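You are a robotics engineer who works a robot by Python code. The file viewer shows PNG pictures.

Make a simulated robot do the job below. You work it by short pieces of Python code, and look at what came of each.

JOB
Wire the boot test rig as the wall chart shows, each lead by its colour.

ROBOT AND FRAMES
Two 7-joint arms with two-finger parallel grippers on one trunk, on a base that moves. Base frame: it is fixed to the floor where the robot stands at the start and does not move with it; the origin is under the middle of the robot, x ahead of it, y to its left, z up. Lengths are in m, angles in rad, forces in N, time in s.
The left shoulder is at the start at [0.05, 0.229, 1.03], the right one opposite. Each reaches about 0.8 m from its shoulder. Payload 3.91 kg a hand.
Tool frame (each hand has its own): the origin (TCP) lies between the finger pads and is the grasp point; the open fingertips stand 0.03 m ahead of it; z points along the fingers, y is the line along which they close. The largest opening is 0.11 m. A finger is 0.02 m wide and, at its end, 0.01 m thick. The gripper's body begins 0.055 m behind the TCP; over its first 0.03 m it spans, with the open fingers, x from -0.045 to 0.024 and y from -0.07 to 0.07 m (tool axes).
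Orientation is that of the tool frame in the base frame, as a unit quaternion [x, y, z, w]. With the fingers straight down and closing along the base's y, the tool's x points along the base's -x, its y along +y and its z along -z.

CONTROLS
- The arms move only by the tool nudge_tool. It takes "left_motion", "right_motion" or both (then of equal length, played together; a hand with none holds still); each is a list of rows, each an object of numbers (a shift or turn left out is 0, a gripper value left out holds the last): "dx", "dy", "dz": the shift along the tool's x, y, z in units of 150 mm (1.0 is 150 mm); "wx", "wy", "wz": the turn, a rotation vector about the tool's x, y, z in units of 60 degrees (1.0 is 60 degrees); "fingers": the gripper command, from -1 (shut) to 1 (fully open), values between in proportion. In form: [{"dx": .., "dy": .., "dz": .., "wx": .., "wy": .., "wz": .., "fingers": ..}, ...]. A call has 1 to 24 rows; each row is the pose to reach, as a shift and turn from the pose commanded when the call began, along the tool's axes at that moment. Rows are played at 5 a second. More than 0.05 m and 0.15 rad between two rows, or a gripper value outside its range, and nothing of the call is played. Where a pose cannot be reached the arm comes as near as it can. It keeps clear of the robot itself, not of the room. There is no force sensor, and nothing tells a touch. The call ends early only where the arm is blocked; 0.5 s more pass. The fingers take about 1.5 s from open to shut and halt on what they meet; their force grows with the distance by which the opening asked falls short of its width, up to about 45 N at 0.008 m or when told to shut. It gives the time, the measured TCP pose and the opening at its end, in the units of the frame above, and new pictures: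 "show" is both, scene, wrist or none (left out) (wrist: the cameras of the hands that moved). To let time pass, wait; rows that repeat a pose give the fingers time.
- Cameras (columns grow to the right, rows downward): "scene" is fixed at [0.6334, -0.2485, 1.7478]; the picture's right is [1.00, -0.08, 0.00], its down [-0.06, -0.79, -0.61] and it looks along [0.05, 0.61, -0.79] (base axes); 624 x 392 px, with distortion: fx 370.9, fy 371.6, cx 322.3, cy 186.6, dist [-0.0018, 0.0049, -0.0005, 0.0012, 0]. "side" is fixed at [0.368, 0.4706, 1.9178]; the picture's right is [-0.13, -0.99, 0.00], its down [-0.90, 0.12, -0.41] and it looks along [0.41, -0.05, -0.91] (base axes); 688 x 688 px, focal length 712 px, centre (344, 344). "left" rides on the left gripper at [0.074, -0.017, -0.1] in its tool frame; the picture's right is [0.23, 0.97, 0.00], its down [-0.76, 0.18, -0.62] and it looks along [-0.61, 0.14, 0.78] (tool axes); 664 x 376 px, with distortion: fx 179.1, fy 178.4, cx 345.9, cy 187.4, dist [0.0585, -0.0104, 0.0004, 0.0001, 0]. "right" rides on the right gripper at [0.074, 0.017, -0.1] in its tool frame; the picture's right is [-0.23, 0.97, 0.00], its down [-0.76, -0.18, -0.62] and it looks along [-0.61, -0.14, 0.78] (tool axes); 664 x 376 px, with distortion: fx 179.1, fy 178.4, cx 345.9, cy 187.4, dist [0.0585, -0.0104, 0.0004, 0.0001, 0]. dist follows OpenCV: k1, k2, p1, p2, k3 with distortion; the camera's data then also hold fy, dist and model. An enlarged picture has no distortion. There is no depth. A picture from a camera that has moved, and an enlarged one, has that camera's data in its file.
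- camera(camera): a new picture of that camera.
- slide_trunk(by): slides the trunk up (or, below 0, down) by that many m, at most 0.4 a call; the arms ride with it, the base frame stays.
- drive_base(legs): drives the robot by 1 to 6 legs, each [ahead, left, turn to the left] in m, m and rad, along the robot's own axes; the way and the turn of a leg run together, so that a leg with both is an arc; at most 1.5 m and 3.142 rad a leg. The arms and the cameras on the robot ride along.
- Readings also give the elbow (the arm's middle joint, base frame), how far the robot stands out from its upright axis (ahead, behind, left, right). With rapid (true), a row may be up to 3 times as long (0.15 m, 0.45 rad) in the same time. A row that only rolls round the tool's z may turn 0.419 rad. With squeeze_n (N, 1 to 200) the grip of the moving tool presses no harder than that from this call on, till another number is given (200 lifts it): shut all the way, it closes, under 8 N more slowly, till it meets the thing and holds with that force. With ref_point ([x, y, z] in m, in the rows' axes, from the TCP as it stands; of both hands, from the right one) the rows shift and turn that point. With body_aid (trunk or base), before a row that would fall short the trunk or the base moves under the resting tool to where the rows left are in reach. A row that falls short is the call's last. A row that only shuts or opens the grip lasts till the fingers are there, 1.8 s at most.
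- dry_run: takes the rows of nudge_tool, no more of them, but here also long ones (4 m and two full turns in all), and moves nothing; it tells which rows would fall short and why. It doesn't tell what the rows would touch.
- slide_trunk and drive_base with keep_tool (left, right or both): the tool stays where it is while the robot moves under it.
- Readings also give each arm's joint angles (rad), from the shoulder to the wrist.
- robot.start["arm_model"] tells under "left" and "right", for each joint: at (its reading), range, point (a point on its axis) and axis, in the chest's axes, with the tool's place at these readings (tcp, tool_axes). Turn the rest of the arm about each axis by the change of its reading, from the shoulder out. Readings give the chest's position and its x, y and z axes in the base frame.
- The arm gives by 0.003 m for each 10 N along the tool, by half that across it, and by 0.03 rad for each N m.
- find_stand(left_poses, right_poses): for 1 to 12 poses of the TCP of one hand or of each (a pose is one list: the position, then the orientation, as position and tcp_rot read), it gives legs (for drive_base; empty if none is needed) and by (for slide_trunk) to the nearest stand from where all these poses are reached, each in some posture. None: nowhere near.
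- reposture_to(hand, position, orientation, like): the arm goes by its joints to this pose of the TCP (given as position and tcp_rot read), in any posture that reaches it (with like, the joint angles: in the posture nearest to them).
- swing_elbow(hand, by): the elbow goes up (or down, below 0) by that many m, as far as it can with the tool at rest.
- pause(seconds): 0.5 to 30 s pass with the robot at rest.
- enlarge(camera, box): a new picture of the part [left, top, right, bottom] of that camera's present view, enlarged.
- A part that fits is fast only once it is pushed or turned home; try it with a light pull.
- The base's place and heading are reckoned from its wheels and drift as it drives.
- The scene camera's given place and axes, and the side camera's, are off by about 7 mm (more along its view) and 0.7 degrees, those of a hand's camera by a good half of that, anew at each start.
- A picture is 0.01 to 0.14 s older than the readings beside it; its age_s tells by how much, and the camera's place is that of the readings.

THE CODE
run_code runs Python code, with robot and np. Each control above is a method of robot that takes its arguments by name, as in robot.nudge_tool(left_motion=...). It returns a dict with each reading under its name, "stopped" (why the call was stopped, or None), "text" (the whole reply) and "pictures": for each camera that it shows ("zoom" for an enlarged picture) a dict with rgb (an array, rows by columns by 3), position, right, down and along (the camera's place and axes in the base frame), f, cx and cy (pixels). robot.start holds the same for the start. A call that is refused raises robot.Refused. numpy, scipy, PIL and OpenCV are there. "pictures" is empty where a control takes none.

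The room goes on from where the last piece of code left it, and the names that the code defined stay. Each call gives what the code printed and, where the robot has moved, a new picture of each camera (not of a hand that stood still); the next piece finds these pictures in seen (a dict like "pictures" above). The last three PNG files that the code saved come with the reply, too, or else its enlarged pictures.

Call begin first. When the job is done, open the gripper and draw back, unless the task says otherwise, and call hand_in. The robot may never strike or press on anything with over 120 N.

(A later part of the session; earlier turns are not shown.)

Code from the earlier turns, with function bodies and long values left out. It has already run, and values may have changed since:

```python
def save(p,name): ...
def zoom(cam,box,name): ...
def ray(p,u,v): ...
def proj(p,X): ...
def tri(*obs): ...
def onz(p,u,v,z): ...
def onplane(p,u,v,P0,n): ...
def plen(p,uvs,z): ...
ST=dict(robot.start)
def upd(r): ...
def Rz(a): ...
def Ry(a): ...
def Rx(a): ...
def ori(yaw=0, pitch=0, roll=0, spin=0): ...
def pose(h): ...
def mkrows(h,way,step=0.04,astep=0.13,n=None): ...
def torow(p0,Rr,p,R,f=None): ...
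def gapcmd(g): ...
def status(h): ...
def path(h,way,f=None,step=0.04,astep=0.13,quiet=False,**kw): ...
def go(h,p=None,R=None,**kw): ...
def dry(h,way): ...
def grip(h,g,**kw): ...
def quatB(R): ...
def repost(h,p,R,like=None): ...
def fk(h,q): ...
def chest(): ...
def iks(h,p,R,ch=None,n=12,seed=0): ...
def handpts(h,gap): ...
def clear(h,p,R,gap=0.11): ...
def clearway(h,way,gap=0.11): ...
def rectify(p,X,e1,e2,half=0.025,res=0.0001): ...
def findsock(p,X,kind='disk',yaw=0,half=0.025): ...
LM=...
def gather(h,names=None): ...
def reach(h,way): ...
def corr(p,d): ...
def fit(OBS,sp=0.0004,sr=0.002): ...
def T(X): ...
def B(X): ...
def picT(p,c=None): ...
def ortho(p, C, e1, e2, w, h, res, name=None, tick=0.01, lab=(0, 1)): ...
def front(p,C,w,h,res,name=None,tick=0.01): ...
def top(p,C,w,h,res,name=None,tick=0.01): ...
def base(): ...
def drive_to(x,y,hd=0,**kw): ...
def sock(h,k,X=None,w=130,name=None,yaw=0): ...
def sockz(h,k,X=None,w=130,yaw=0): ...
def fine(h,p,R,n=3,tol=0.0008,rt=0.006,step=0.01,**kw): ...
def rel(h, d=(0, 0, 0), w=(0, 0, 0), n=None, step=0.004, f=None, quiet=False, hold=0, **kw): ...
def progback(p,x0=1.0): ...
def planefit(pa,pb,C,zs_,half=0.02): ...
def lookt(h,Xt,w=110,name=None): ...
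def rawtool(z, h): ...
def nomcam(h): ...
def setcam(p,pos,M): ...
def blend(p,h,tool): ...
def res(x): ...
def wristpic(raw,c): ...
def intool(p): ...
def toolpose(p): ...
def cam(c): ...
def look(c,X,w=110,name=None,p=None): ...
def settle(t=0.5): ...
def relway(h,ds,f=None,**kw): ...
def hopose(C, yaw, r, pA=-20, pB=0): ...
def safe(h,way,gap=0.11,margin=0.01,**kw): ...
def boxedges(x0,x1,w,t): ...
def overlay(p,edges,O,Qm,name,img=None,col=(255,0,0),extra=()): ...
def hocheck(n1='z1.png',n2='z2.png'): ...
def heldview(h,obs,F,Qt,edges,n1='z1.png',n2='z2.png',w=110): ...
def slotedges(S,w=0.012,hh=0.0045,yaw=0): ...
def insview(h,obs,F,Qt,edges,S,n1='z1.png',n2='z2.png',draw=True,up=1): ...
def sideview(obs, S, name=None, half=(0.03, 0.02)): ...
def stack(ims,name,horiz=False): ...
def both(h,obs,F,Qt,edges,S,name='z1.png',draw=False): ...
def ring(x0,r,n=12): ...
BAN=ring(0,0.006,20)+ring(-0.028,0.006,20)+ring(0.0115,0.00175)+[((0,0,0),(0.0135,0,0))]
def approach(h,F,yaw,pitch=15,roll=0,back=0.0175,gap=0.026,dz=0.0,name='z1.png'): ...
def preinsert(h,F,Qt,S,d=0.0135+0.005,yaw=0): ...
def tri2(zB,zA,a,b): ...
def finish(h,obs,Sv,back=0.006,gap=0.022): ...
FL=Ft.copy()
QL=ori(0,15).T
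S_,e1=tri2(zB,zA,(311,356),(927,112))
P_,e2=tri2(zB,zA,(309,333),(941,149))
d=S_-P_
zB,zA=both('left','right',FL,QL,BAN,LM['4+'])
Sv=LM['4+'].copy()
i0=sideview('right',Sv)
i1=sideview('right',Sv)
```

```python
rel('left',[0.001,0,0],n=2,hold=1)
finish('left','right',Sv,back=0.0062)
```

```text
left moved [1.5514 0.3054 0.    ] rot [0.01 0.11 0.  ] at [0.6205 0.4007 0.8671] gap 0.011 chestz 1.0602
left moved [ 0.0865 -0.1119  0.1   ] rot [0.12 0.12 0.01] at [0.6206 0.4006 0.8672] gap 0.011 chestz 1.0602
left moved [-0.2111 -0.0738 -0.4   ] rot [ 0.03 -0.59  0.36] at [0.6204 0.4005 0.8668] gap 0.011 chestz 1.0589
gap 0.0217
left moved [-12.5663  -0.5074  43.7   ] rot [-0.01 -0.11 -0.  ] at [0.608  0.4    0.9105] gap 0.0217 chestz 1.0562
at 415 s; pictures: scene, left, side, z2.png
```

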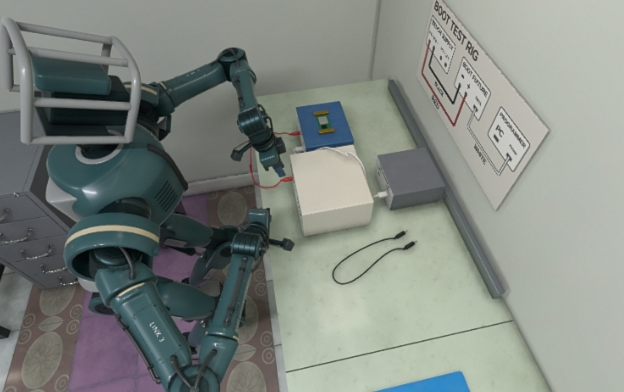

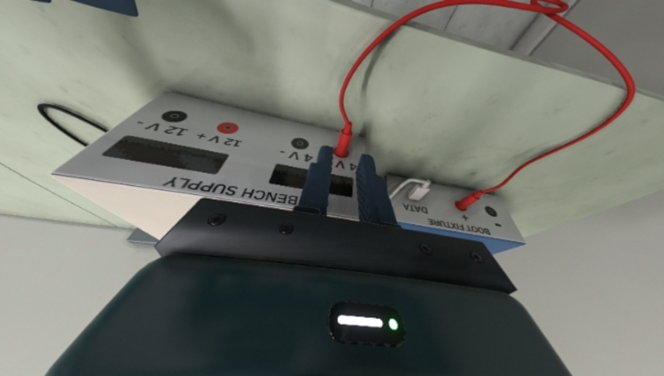

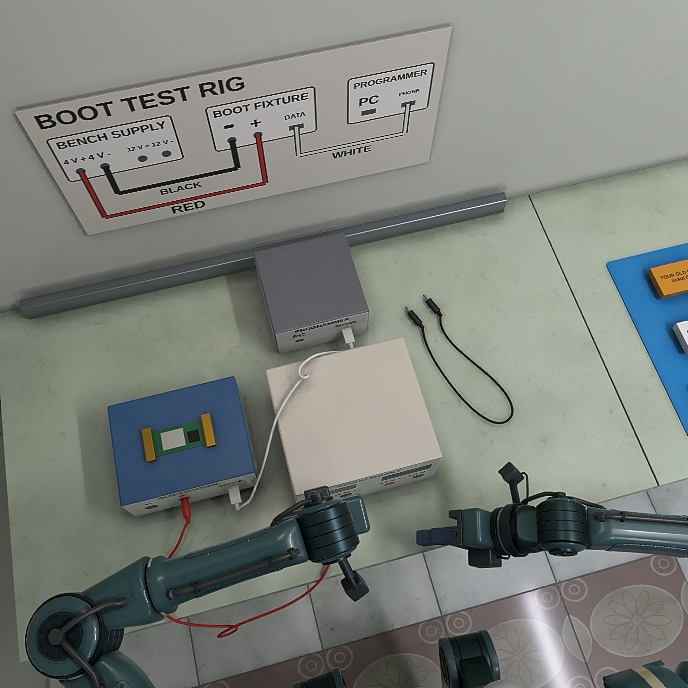

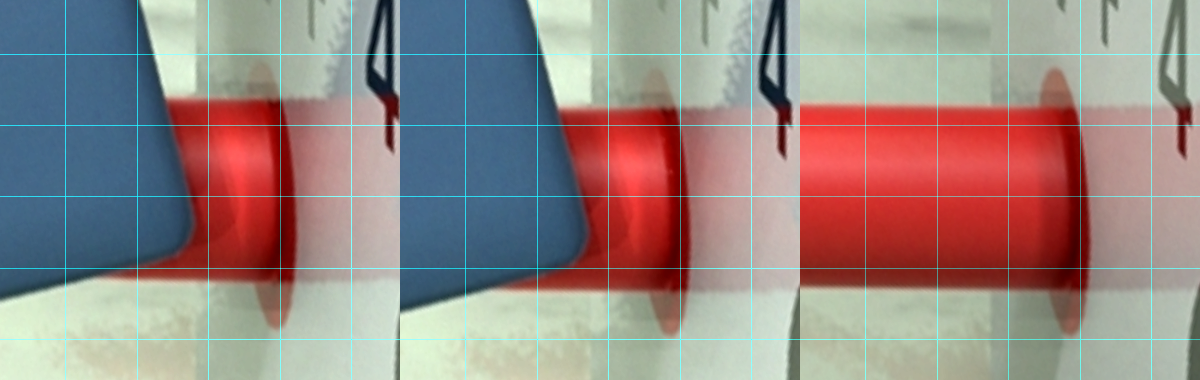

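```python
safe('left',[([0.59,0.42,1.0],ori(0,15)),([0.62,0.56,1.08],ori(0,15))],0.022)
safe('right',[([0.54,0.16,0.97],ori(160,0,-25)),([0.56,0.10,1.03],ori(90,10)),([0.62,0.10,1.05],ori(20,15))],0.0)
drive_to(0.2,0.15);drive_to(0.305,0.15)
safe('right',[([0.84,0.08,1.0],ori(20,15)),([0.895,0.115,0.92],ori(20,15))],0.08,f=gapcmd(0.08));settle()
zr=look('right',[0.92,0.14,0.806],120,'z2.png');top(zr,[0.92,0.14,0.806],0.09,0.08,0.00012,'z1.png',0.005)
p=intool(cam('right'))
print([onplane(p,u,v,[0,0,-0.055],np.array([0,0,1.])) for u,v in((203,243),(502,201))],[onplane(p,u,v,[0.02,0,0],np.array([1,0,0.])) for u,v in((153,303),(561,262))])
```

```text
left p [0.6199 0.561  1.0794] z [ 0.258 -0.002 -0.966] x [-0.966 -0.006 -0.258] gap 0.0217 q [1.969, 0.953, -1.363, 1.929, 1.763, -1.84, 1.019] elb [0.427 0.797 1.138] chestz 1.0574
right p [0.6188 0.1015 1.0497] z [ 0.234  0.086 -0.968] x [-0.91  -0.331 -0.249] gap 0.0003 q [1.897, 0.979, -1.354, 1.957, 1.777, -1.747, 0.668] elb [ 0.426 -0.148  1.119] chestz 1.0547
[ 0.2003  0.144  -0.0014] [0.454, 0.295, 0.535, 0.542]
[0.3045 0.1541 0.0006] [0.455, 0.295, 0.535, 0.541]
right p [0.8961 0.1157 0.9176] z [ 0.241  0.089 -0.966] x [-0.908 -0.33  -0.257] gap 0.08 q [1.662, 0.243, -1.552, 1.196, 1.489, -1.426, 0.611] elb [ 0.661 -0.134  1.078] chestz 1.0525
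[array([ 0.0232, -0.051 , -0.055 ]), array([ 0.0211,  0.0555, -0.055 ])] [array([ 0.02  , -0.0576, -0.0734]), array([ 0.02  ,  0.0556, -0.0745])]
at 431 s; pictures: scene, right, left, side, z2.png, z1.png
```

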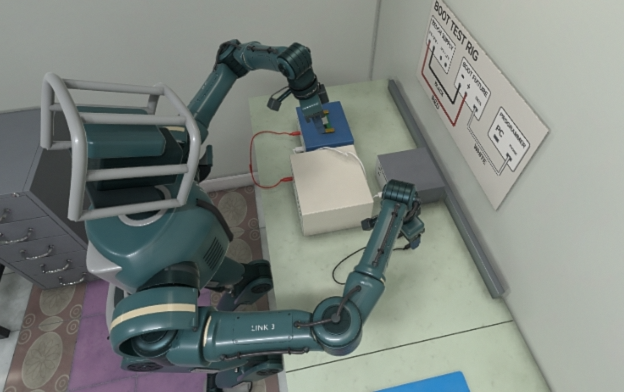

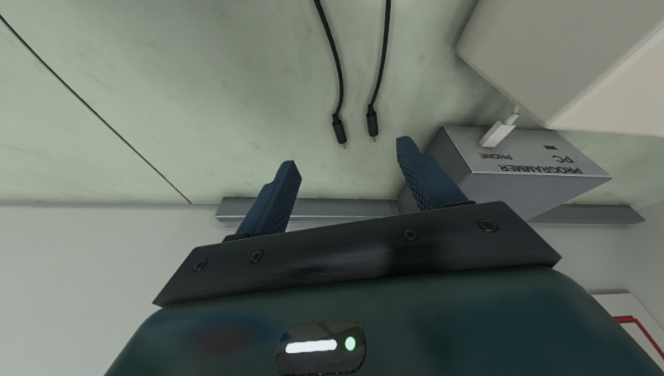

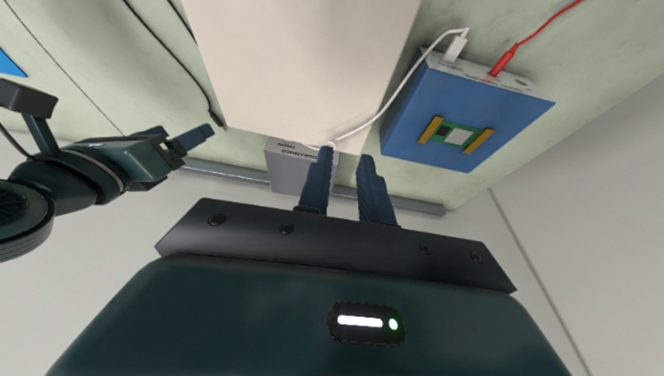

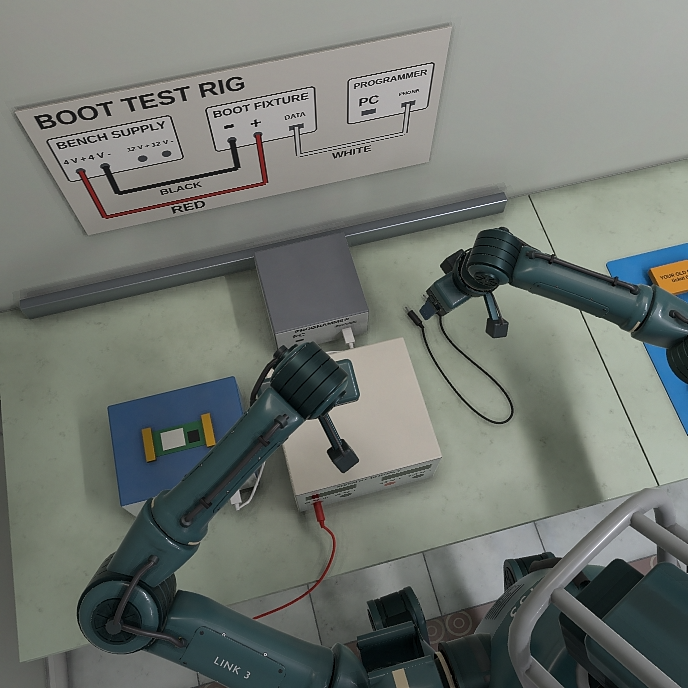

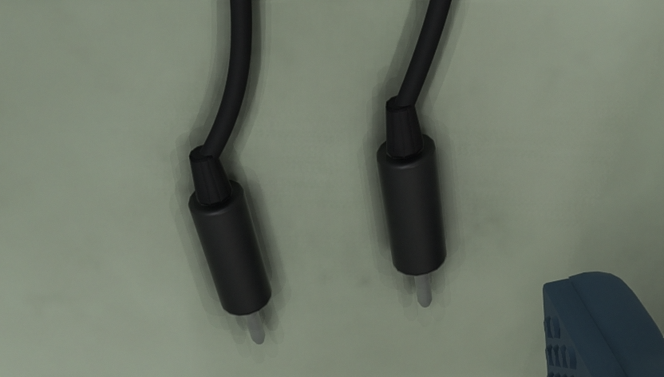

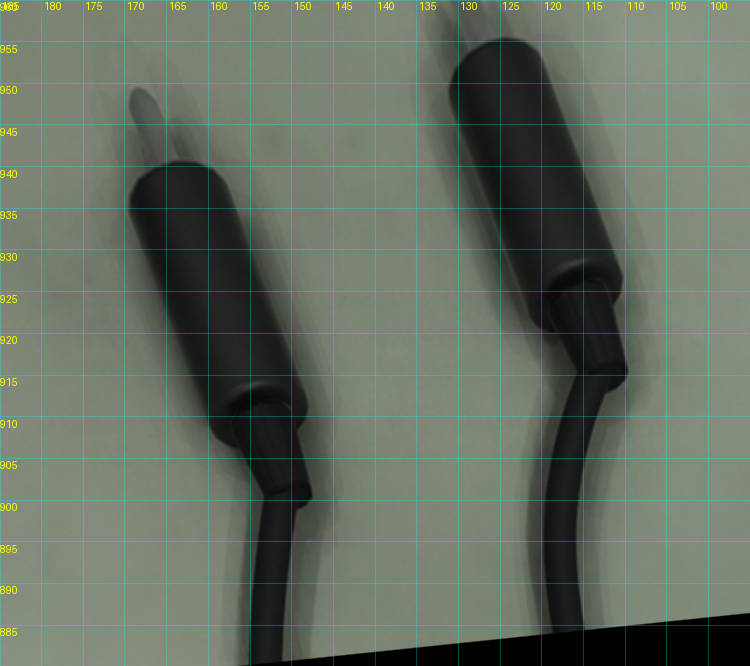

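```python
Ft,Qt=approach('right',[0.9505,0.1252,0.806],19.8);print(Ft,Qt)
```

```text
clear (np.float64(0.0015), 'table')
right p [0.9206 0.1142 0.8663] z [ 0.241  0.089 -0.966] x [-0.908 -0.33  -0.257] gap 0.0262 q [1.569, 0.187, -1.571, 1.052, 1.44, -1.344, 0.529] elb [ 0.66  -0.118  1.055] chestz 1.0525
right moved [  7.4265  -1.0522 -13.7   ] rot [0. 0. 0.] at [0.9283 0.1159 0.8331] gap 0.0262 chestz 1.055
err [ 0.0009 -0.0003  0.0004]
[-0.0161  0.0006  0.0322] [[-0.9662  0.0041 -0.2576]
 [ 0.0042  1.      0.    ]
 [ 0.2576 -0.0011 -0.9663]]
at 436 s; pictures: scene, right, side, z1.png
```

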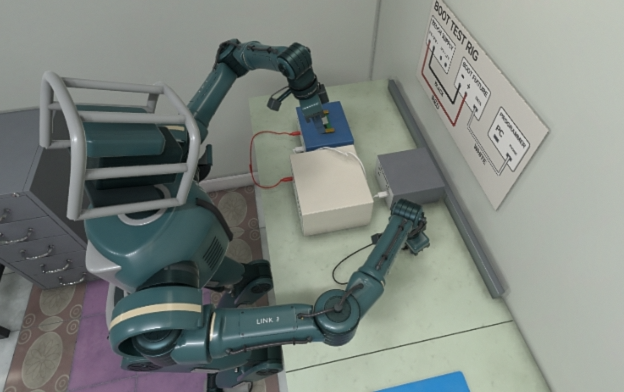

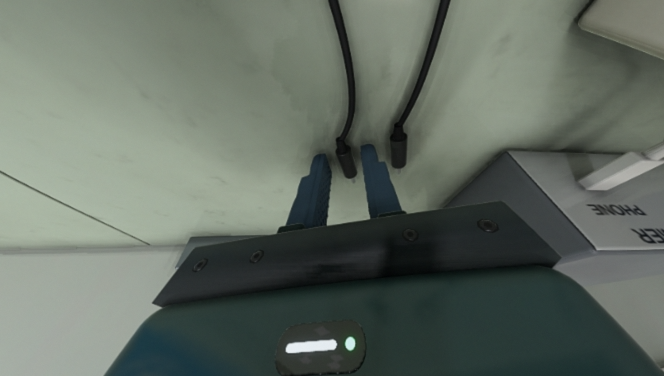

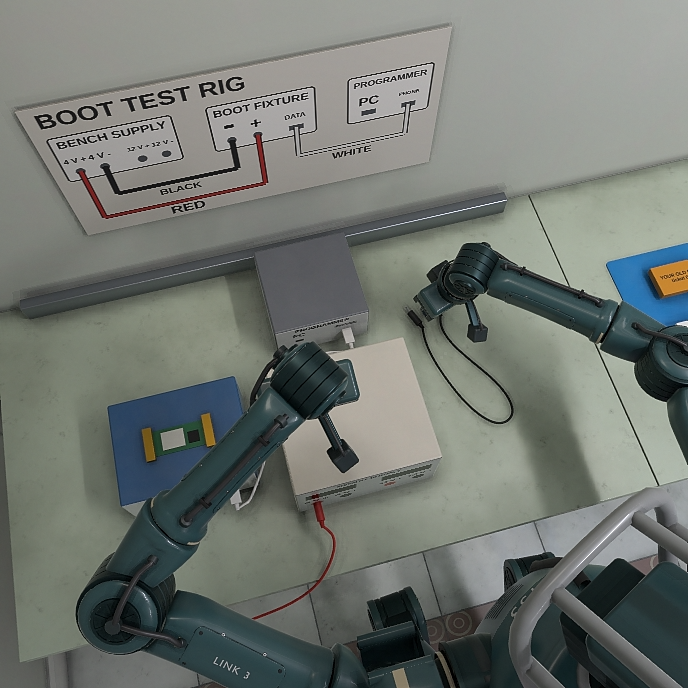

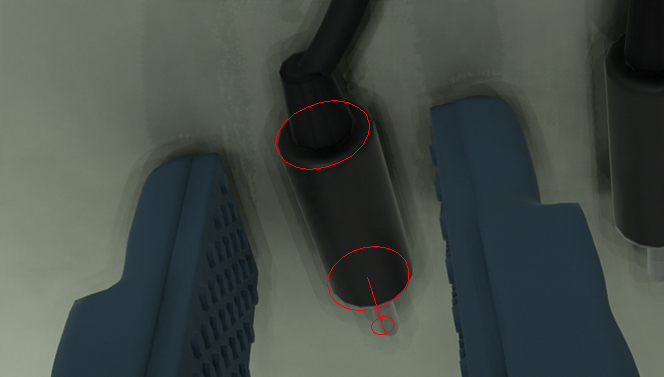

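```python
grip('right',0.0,squeeze_n=45);settle()
rel('right',[0,0,0.03],step=0.008);settle()
FR=Ft.copy();FR[1]=0;QR=ori(0,15).T
heldview('right',None,FR,QR,BAN,'z3.png');print(ST['right_finger_gap'])
safe('right',[([0.87,-0.07,0.90],ori(0,15))],0.012,step=0.02)
safe('left',[([0.80,0.25,1.05],ori(10,15)),([0.885,0.145,0.95],ori(20,15))],0.08,f=gapcmd(0.08));settle()
zr=look('left',[0.92,0.15,0.806],120,'z2.png');top(zr,[0.92,0.15,0.806],0.09,0.08,0.00012,'z1.png',0.005)
```

```text
gap 0.011
right moved [ 0.2746  0.5697 29.3   ] rot [0. 0. 0.] at [0.9285 0.1165 0.8625] gap 0.011 chestz 1.055
0.011
right p [ 0.8687 -0.0706  0.8996] z [ 0.264 -0.003 -0.965] x [-0.965 -0.    -0.264] gap 0.011 q [1.651, 0.738, -1.59, 1.548, 1.433, -1.424, 0.819] elb [ 0.599 -0.274  1.075] chestz 1.053
left p [0.8841 0.1465 0.9504] z [ 0.25   0.084 -0.965] x [-0.905 -0.335 -0.263] gap 0.0803 q [1.742, 0.049, -1.585, 1.056, 1.466, -1.588, 1.353] elb [0.661 0.373 1.11 ] chestz 1.0546
at 445 s; pictures: scene, right, left, side, z3.png, z2.png, z1.png
```

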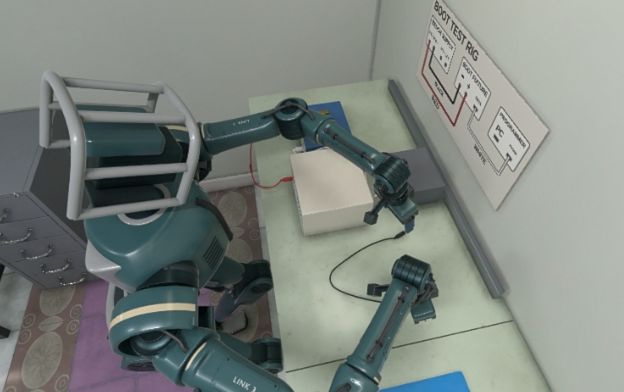

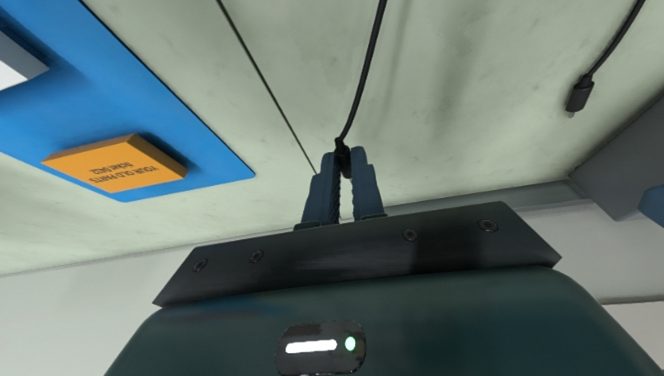

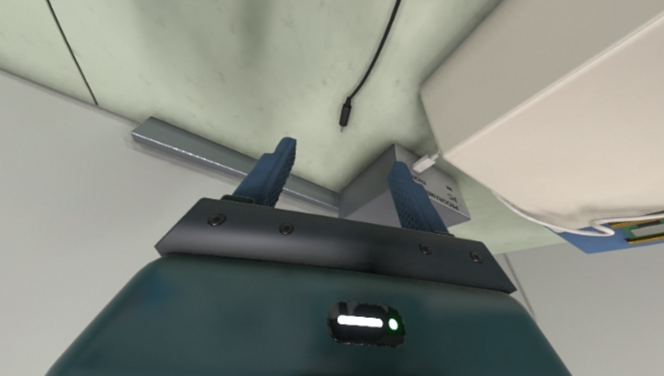

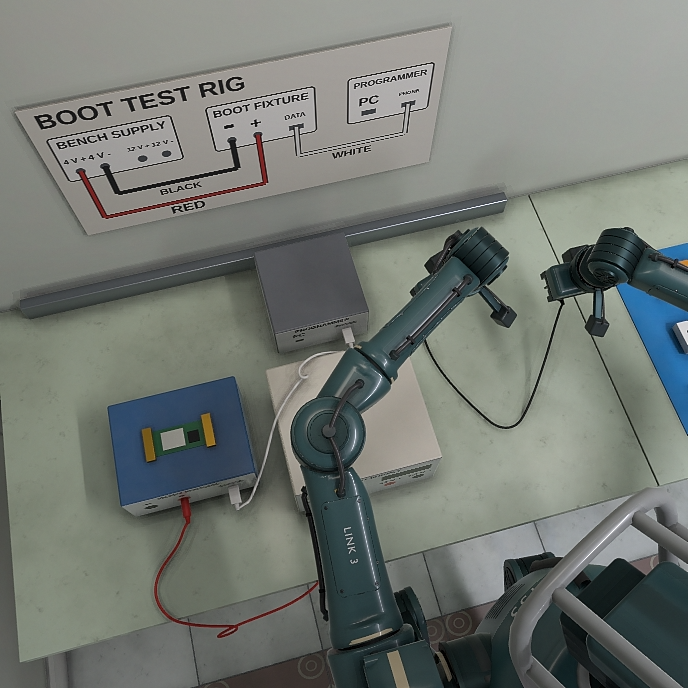

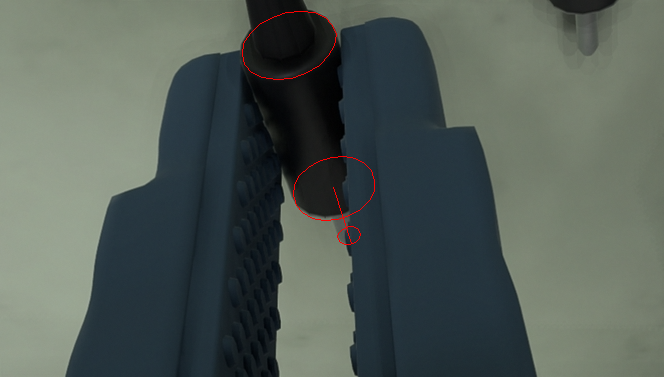

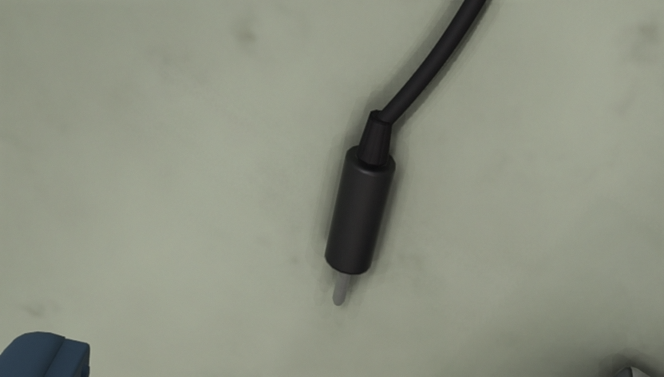

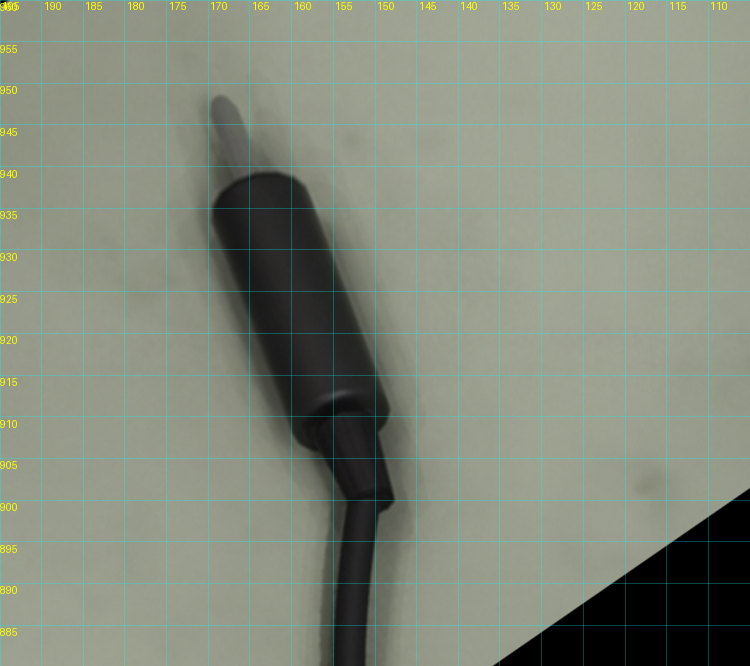

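```python
R=ori(20.3,15,3);G=np.array([0.9355,0.1638,0.806])-0.0175*Rz(20.3)[:,0];tgt=G-0.028*R[:,2]
P=handpts('left',0.026)@R.T+tgt;m=P[:,2]<0.925
print('to supply corner',np.min(np.hypot(np.maximum(P[m,0]-0.846,0),np.maximum(0.21-P[m,1],0))))
Ft,Qt=approach('left',[0.9355,0.1638,0.806],20.3,roll=3,dz=0.0005);print(Ft,Qt)
```

```text
to supply corner 0.010068423639287366
clear (np.float64(0.0009), 'table')
left p [0.9057 0.1489 0.8672] z [ 0.222  0.138 -0.965] x [-0.912 -0.32  -0.256] gap 0.0259 q [1.602, -0.035, -1.677, 0.883, 1.4, -1.485, 1.279] elb [0.665 0.348 1.069] chestz 1.0585
left moved [  2.1109   0.7378 -13.2   ] rot [ 0.03 -0.11 -0.12] at [0.912  0.1529 0.8325] gap 0.0259 chestz 1.0585
err [-0.0013 -0.0009 -0.0003]
[-0.0186  0.0005  0.0326] [[-0.9668  0.0163 -0.2549]
 [ 0.0034  0.9987  0.0512]
 [ 0.2554  0.0486 -0.9656]]
at 451 s; pictures: scene, left, side, z1.png
```

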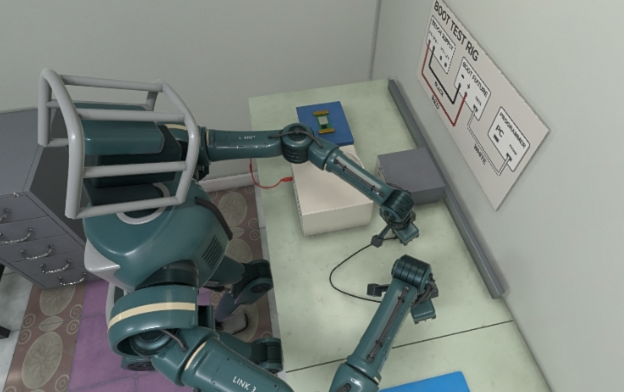

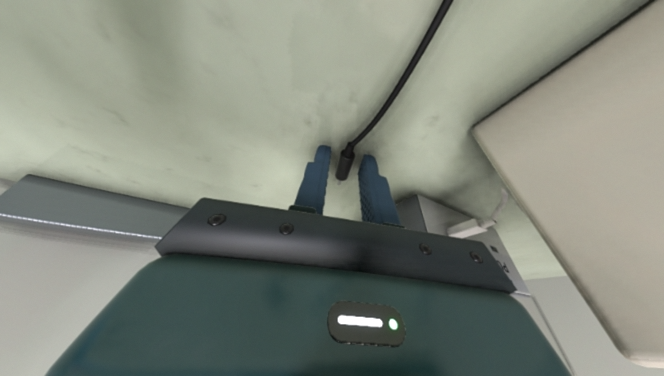

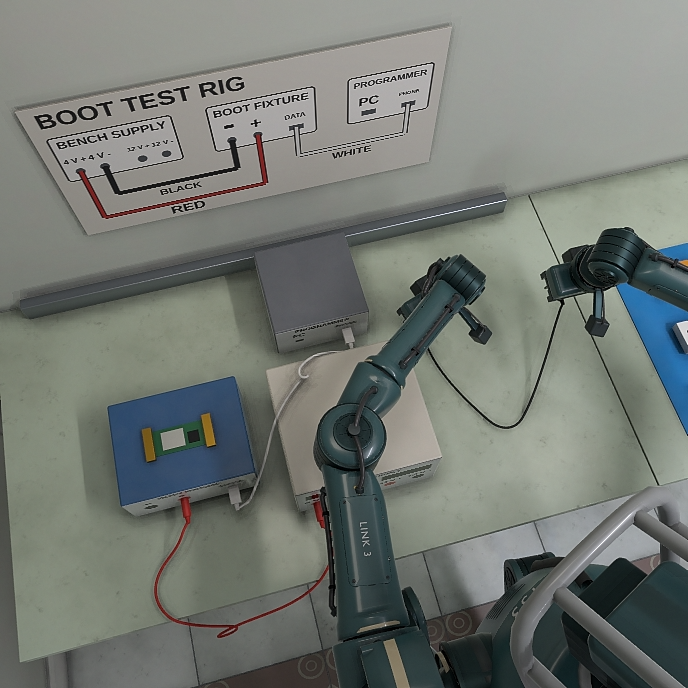

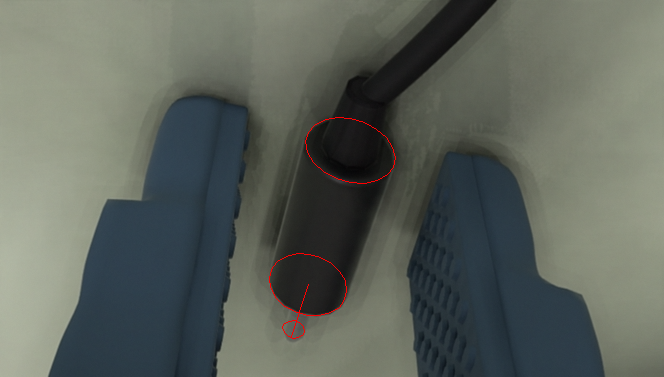

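```python
grip('left',0.0,squeeze_n=45);settle()
rel('left',[0,-0.003,0.05],step=0.008);settle()
FL=Ft.copy();FL[1]=0;QL=ori(0,15).T
heldview('left',None,FL,QL,BAN,'z1.png');print(ST['left_finger_gap'])
def dual(pl,Rl,pr,Rr_,step=0.025):
    n=max(len(mkrows('left',[(pl,Rl)],step,0.1)),len(mkrows('right',[(pr,Rr_)],step,0.1)));assert n<=24
    print(clearway('left',[(pl,Rl)],0.012),clearway('right',[(pr,Rr_)],0.012))
    rows={h+'_motion':[torow(*pose(h),p,R) for p,R in mkrows(h,[w],n=n)] for h,w in(('left',(pl,Rl)),('right',(pr,Rr_)))}
    t=robot.dry_run(**rows)['text']
    if 'every row is in reach' not in t: print(t);return False
    upd(robot.nudge_tool(**rows));status('left');status('right');return True
dual([0.88,0.15,1.02],ori(5,15),[0.85,-0.07,1.02],ori(0,15)) and dual([0.72,0.26,1.07],ori(0,15),[0.72,0.04,1.07],ori(0,15))
drive_to(0.2,0.15);drive_to(0.2,0.34);settle()
```

```text
gap 0.0107
left moved [-0.1648 -5.2214 50.6   ] rot [0. 0. 0.] at [0.9104 0.1496 0.8829] gap 0.0107 chestz 1.0584
0.0107
(np.float64(0.0235), 'sup') (np.float64(0.0786), 'table')
left p [0.8804 0.1519 1.0197] z [ 0.258  0.027 -0.966] x [-0.962 -0.087 -0.26 ] gap 0.0107 q [1.826, 0.077, -1.496, 1.047, 1.513, -1.655, 1.058] elb [0.657 0.381 1.139] chestz 1.0589
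right p [ 0.8512 -0.0706  1.0208] z [ 0.258 -0.001 -0.966] x [-0.966  0.    -0.258] gap 0.011 q [1.826, 0.73, -1.482, 1.531, 1.564, -1.655, 0.798] elb [ 0.59  -0.271  1.125] chestz 1.0589
(np.float64(0.0808), 'sup') (np.float64(0.1925), 'table')
left p [0.7206 0.2598 1.0684] z [ 0.258 -0.003 -0.966] x [-0.966 -0.    -0.258] gap 0.0107 q [1.965, 0.607, -1.384, 1.899, 1.761, -1.778, 1.325] elb [0.602 0.54  1.164] chestz 1.0575
right p [0.719  0.04   1.0689] z [ 0.258 -0.001 -0.966] x [-0.966  0.    -0.258] gap 0.011 q [1.967, 0.602, -1.388, 1.897, 1.765, -1.778, 1.325] elb [ 0.6   -0.238  1.163] chestz 1.0575
[ 0.2031  0.1457 -0.0054] [0.442, 0.295, 0.451, 0.451]
[ 0.1979  0.338  -0.0004] [0.443, 0.295, 0.452, 0.45]
at 464 s; pictures: scene, right, left, side, z1.png
```

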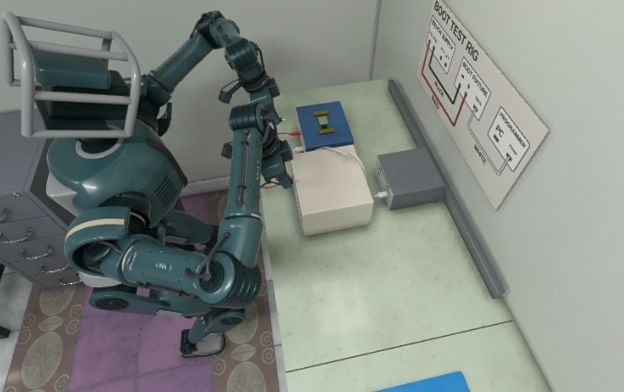

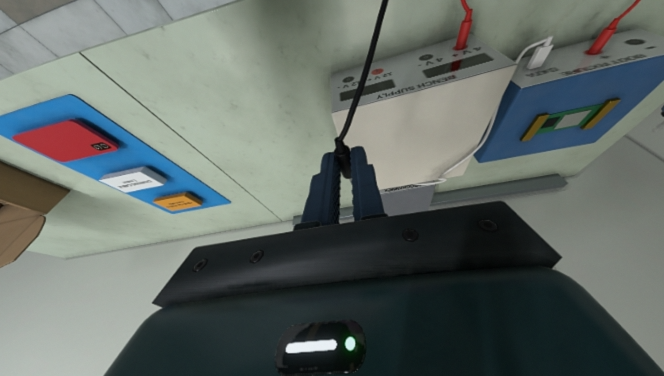

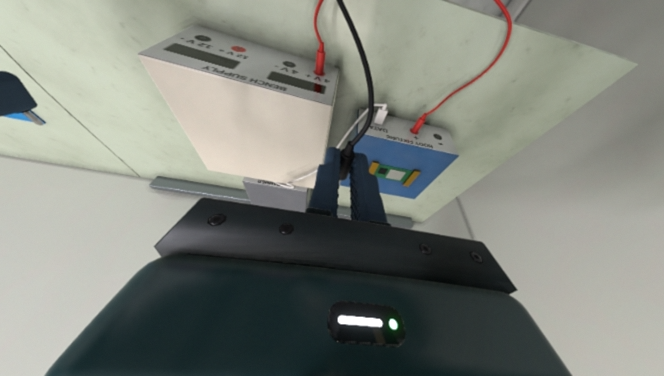

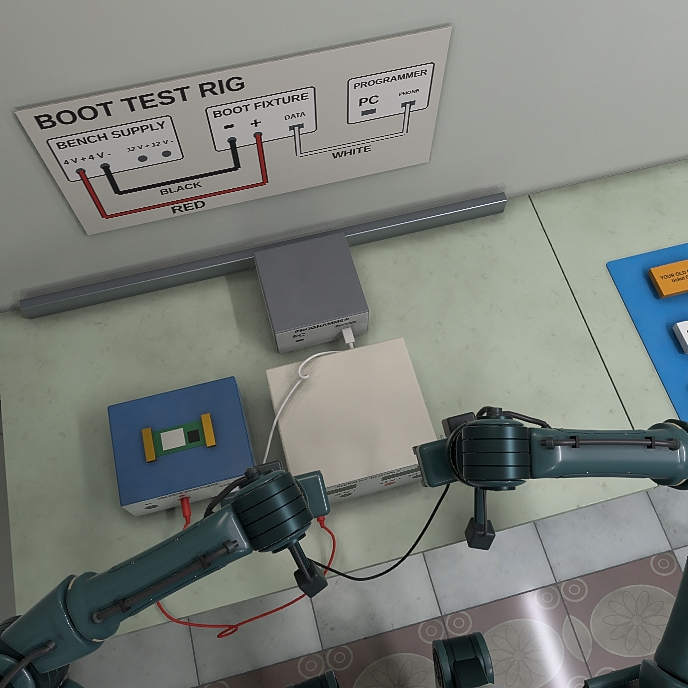

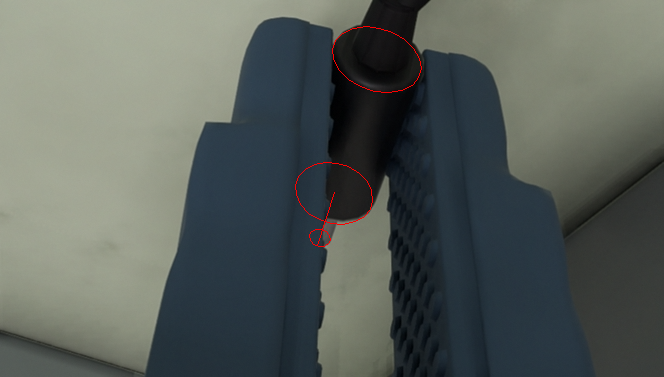

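```python
ok=dual([0.61,0.55,1.0],ori(0,5,-25),[0.585,0.32,0.98],ori(0,15))
ok=ok and dual([0.612,0.535,0.90],ori(0,0,-55),[0.585,0.352,0.90],ori(0,15),step=0.015);settle()
for h,k in(('left','4-'),('left','12+'),('right','12+'),('right','12-')):
    z,s_=sock(h,k);print(h,k,None if s_ is None else onz(z,*s_[0],0.8401)-LM[k])
tgt,R=preinsert('right',FR,QR,LM['4-']+[-0.001,0.001,0],yaw=-0.1)
print(clear('right',tgt,R,0.012),clear('right',tgt+[0.02,0,0],R,0.012))
if ok:
    go('right',tgt,R,step=0.008);settle()
    zB,zA=both('right','left',FR,QR,BAN,LM['4-'],draw=True)
```

```text
(np.float64(0.104), 'sup') (np.float64(0.0549), 'sup')
left p [0.6109 0.5495 0.9997] z [ 0.086 -0.425 -0.901] x [-0.996 -0.036 -0.078] gap 0.0107 q [1.635, 1.121, -1.269, 1.981, 1.946, -1.487, 0.935] elb [0.401 0.839 1.076] chestz 1.0579
right p [0.5843 0.3195 0.9784] z [ 0.256  0.    -0.967] x [-0.967 -0.004 -0.256] gap 0.011 q [1.841, 0.358, -1.491, 1.974, 1.613, -1.644, 1.616] elb [0.538 0.021 1.138] chestz 1.0579
(np.float64(0.0545), 'fix') (np.float64(0.0445), 'sup')
left p [0.6099 0.5369 0.9006] z [ 0.009 -0.816 -0.578] x [-1.    -0.008 -0.004] gap 0.0107 q [1.23, 1.257, -1.326, 1.915, 2.304, -1.025, 0.38] elb [0.358 0.856 1.026] chestz 1.0575
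right p [0.5843 0.3515 0.9017] z [ 0.26  -0.001 -0.966] x [-0.966  0.004 -0.26 ] gap 0.011 q [1.724, 0.25, -1.63, 1.951, 1.438, -1.531, 1.714] elb [0.55  0.053 1.103] chestz 1.0575
left 4- None
left 12+ [ 0.0018  0.0007 -0.0001]
right 12+ [ 0.0022  0.0007 -0.0001]
right 12- [ 0.0024  0.0007 -0.0001]
(np.float64(0.0176), 'sup') (np.float64(0.0075), 'sup')
right p [0.6025 0.3561 0.8686] z [ 0.26  -0.001 -0.966] x [-0.966  0.004 -0.26 ] gap 0.011 q [1.66, 0.236, -1.684, 1.887, 1.36, -1.478, 1.676] elb [0.555 0.057 1.083] chestz 1.0575
front [0.627  0.3552 0.841 ] axis [ 1.     -0.0067  0.003 ] socket-front [18.3358 -1.1656 -0.8394]
at 470 s; pictures: scene, right, left, side, z1.png
```

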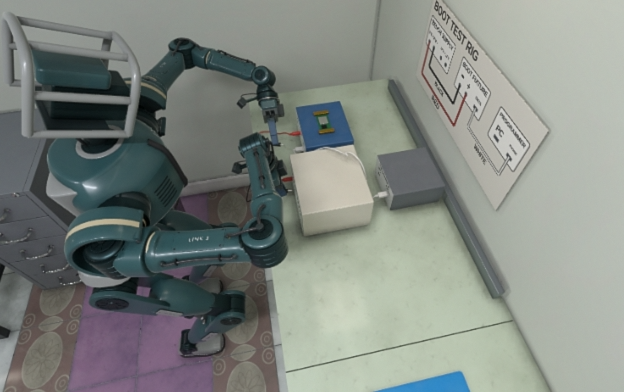

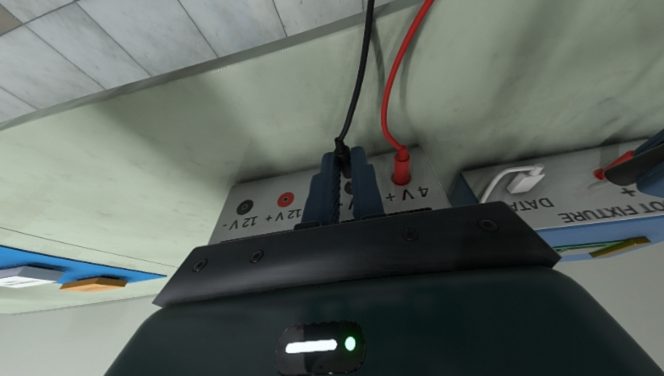

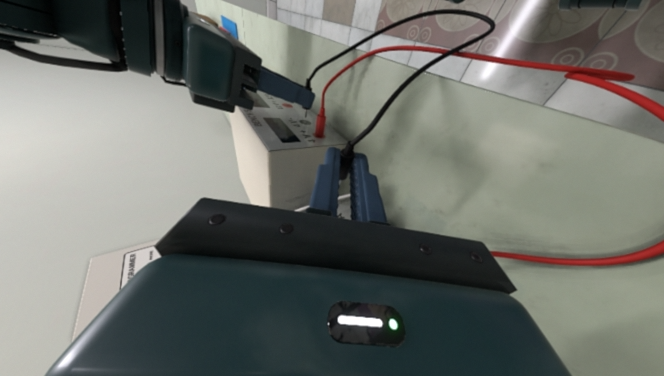

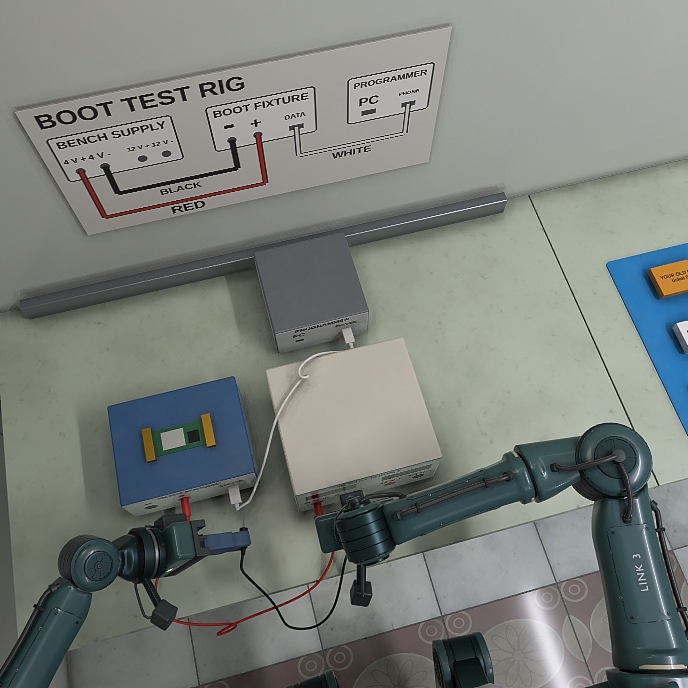

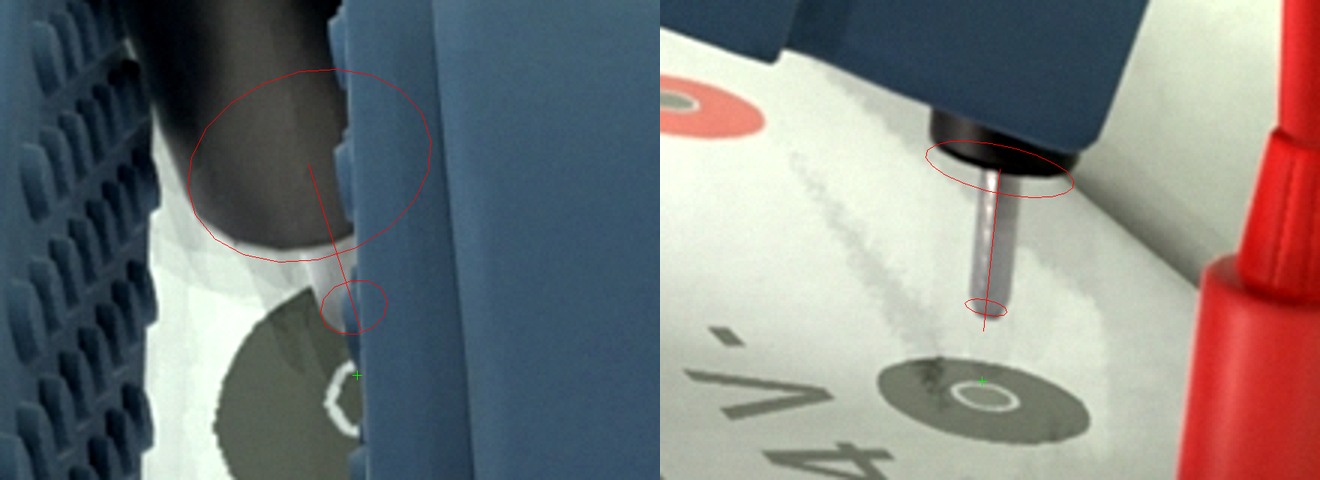

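```python
S_,e1=tri2(zB,zA,(378,396),(985,396));P_,e2=tri2(zB,zA,(356,322),(988,316));d=S_-P_;print(d*1000,e1,e2)
rel('right',[d[0]-0.002,d[1],d[2]],n=5,hold=1);settle()
zB,zA=both('right','left',FR,QR,BAN,LM['4-'])
```

```text
[ 7.032  -0.1708 -0.4587] [0.0003 0.0003] [0.0002 0.0002]
right moved [ 5.2697 -0.5743 -2.3   ] rot [0. 0. 0.] at [0.608  0.3556 0.8664] gap 0.011 chestz 1.0575
front [0.6321 0.3555 0.8395] axis [ 1.     -0.0062  0.0045] socket-front [13.2941 -1.3935  0.6753]
at 472 s; pictures: scene, right, side, z1.png
```

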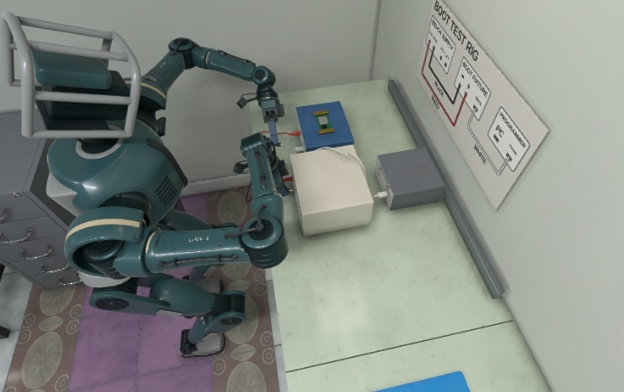

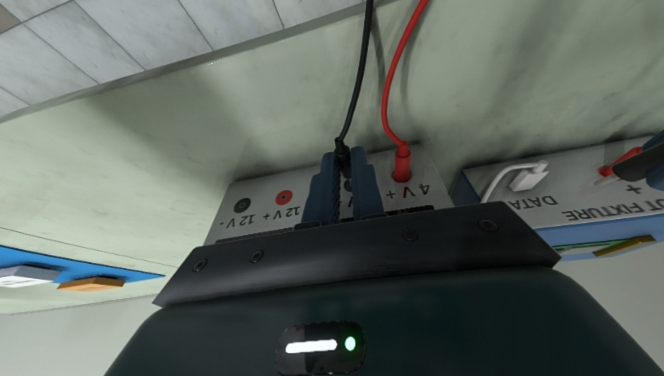

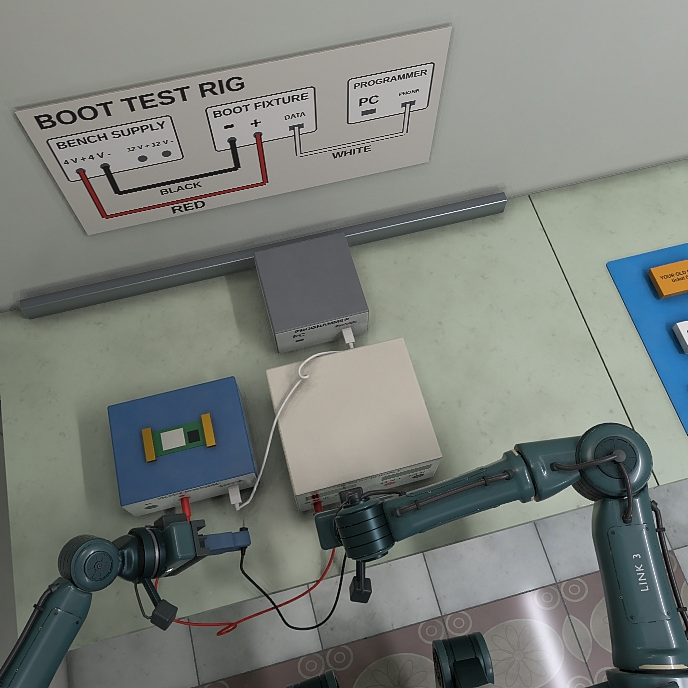

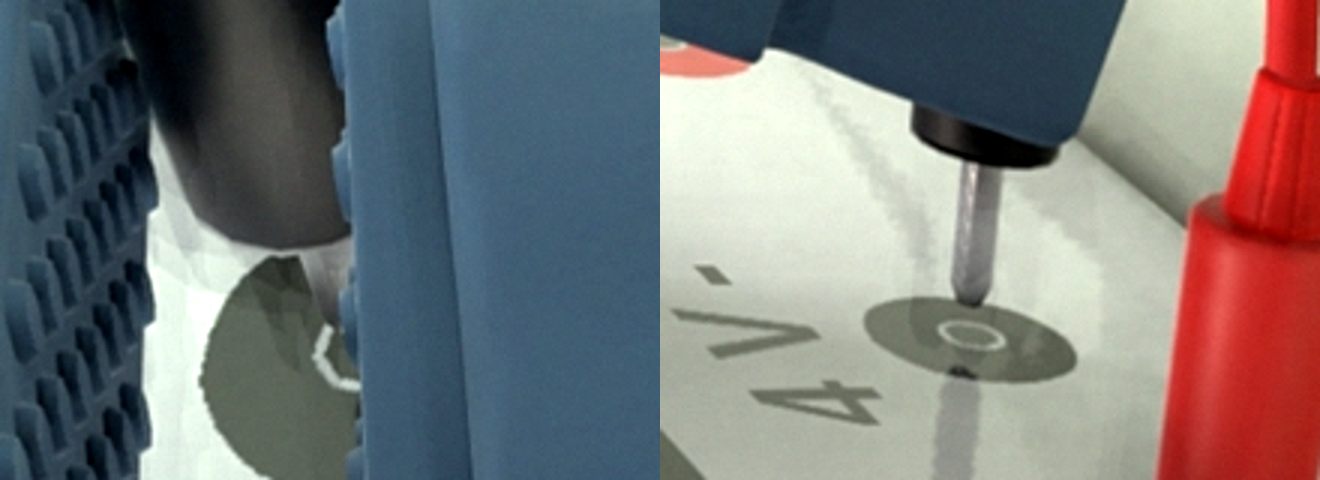

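```python
S_,e1=tri2(zB,zA,(365,350),(972,335));P_,e2=tri2(zB,zA,(356,322),(969,304));d=S_-P_;print(d*1000,e1,e2)
rel('right',[0.0008,d[1]*0.8,d[2]*0.8],n=2,hold=1)
rel('right',[0.0065,0,0],n=7,hold=1);settle()
zB,zA=both('right','left',FR,QR,BAN,LM['4-'])
```

```text
[ 2.8015 -0.0467 -0.465 ] [0. 0.] [0.0002 0.0002]
right moved [ 1.5157  0.814  -0.7   ] rot [0. 0. 0.] at [0.6095 0.3564 0.8657] gap 0.011 chestz 1.0575
right moved [4.466  0.2344 0.7   ] rot [0.22 0.11 0.14] at [0.614  0.3567 0.8664] gap 0.011 chestz 1.0575
front [0.638  0.3561 0.84  ] axis [ 1.     -0.0034 -0.0012] socket-front [ 7.3576 -1.9826  0.1859]
at 475 s; pictures: scene, right, side, z1.png
```

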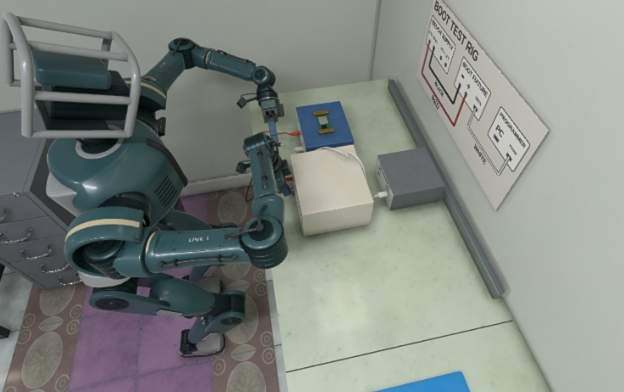

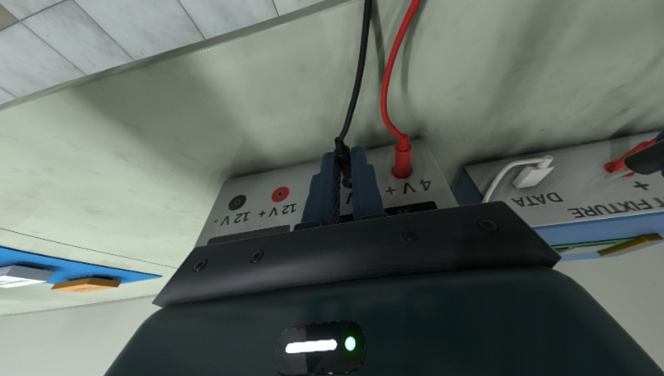

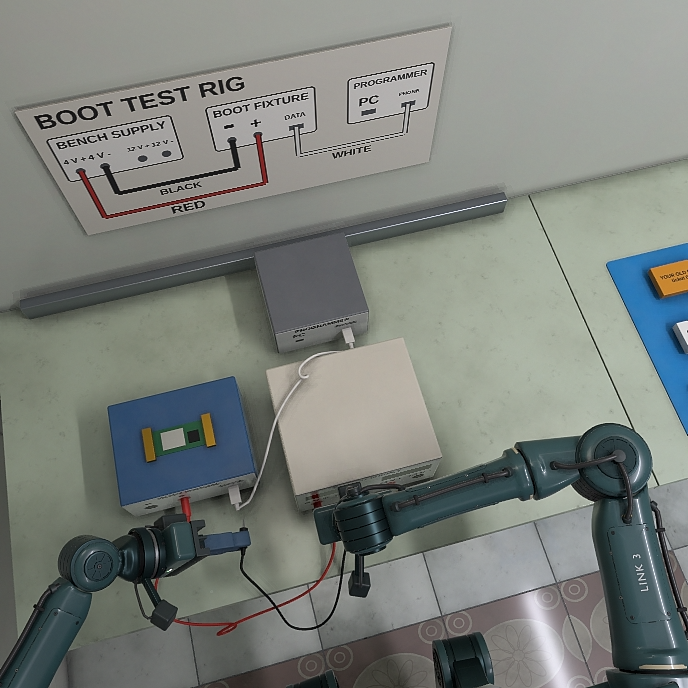

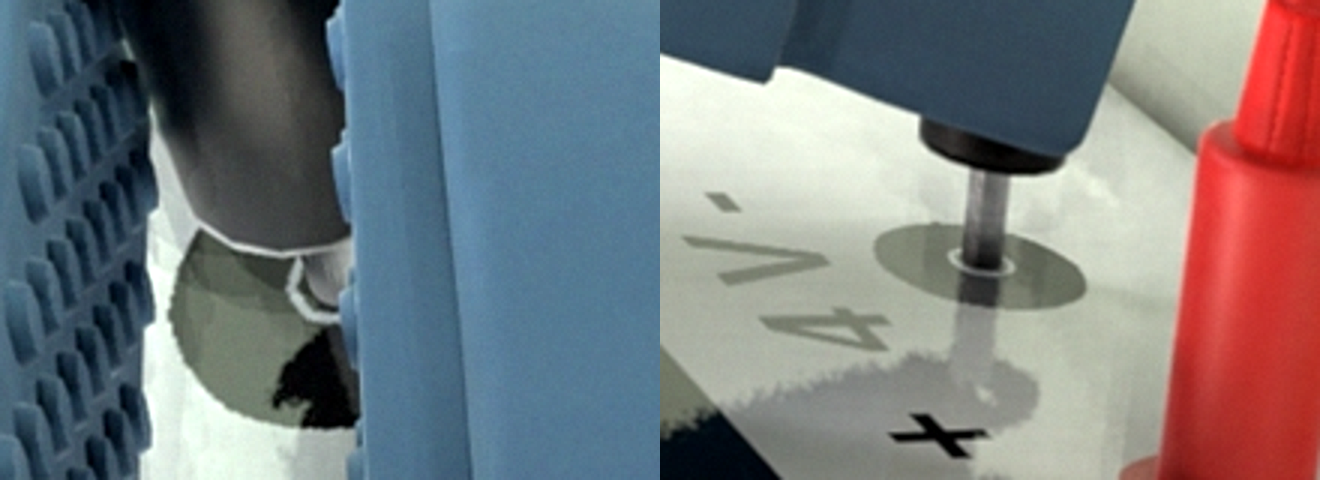

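```python
Sv=LM['4-']+[0.002,0.001,0]
rel('right',[0.009,0,0],n=9,hold=1);settle()
i0=sideview('left',Sv)
rel('right',[0.004,0,0],n=4,hold=1);settle()
i1=sideview('left',Sv)
stack([i.crop((100,20,642,400)) for i in(i0,i1)],'z2.png',True)
zB,zA=both('right','left',FR,QR,BAN,LM['4-'])
```

```text
right moved [ 5.6054 -0.3148  0.9   ] rot [-0.3   0.47 -0.15] at [0.6196 0.3564 0.8673] gap 0.011 chestz 1.0617
right moved [ 3.3573 -1.3374 -0.2   ] rot [ 0.19 -0.13  0.25] at [0.623  0.355  0.8671] gap 0.011 chestz 1.0618
front [0.6476 0.3555 0.8395] axis [ 0.9999 -0.0034 -0.0073] socket-front [-2.2888 -1.3691  0.742 ]
at 479 s; pictures: scene, right, side, z2.png, z1.png
```

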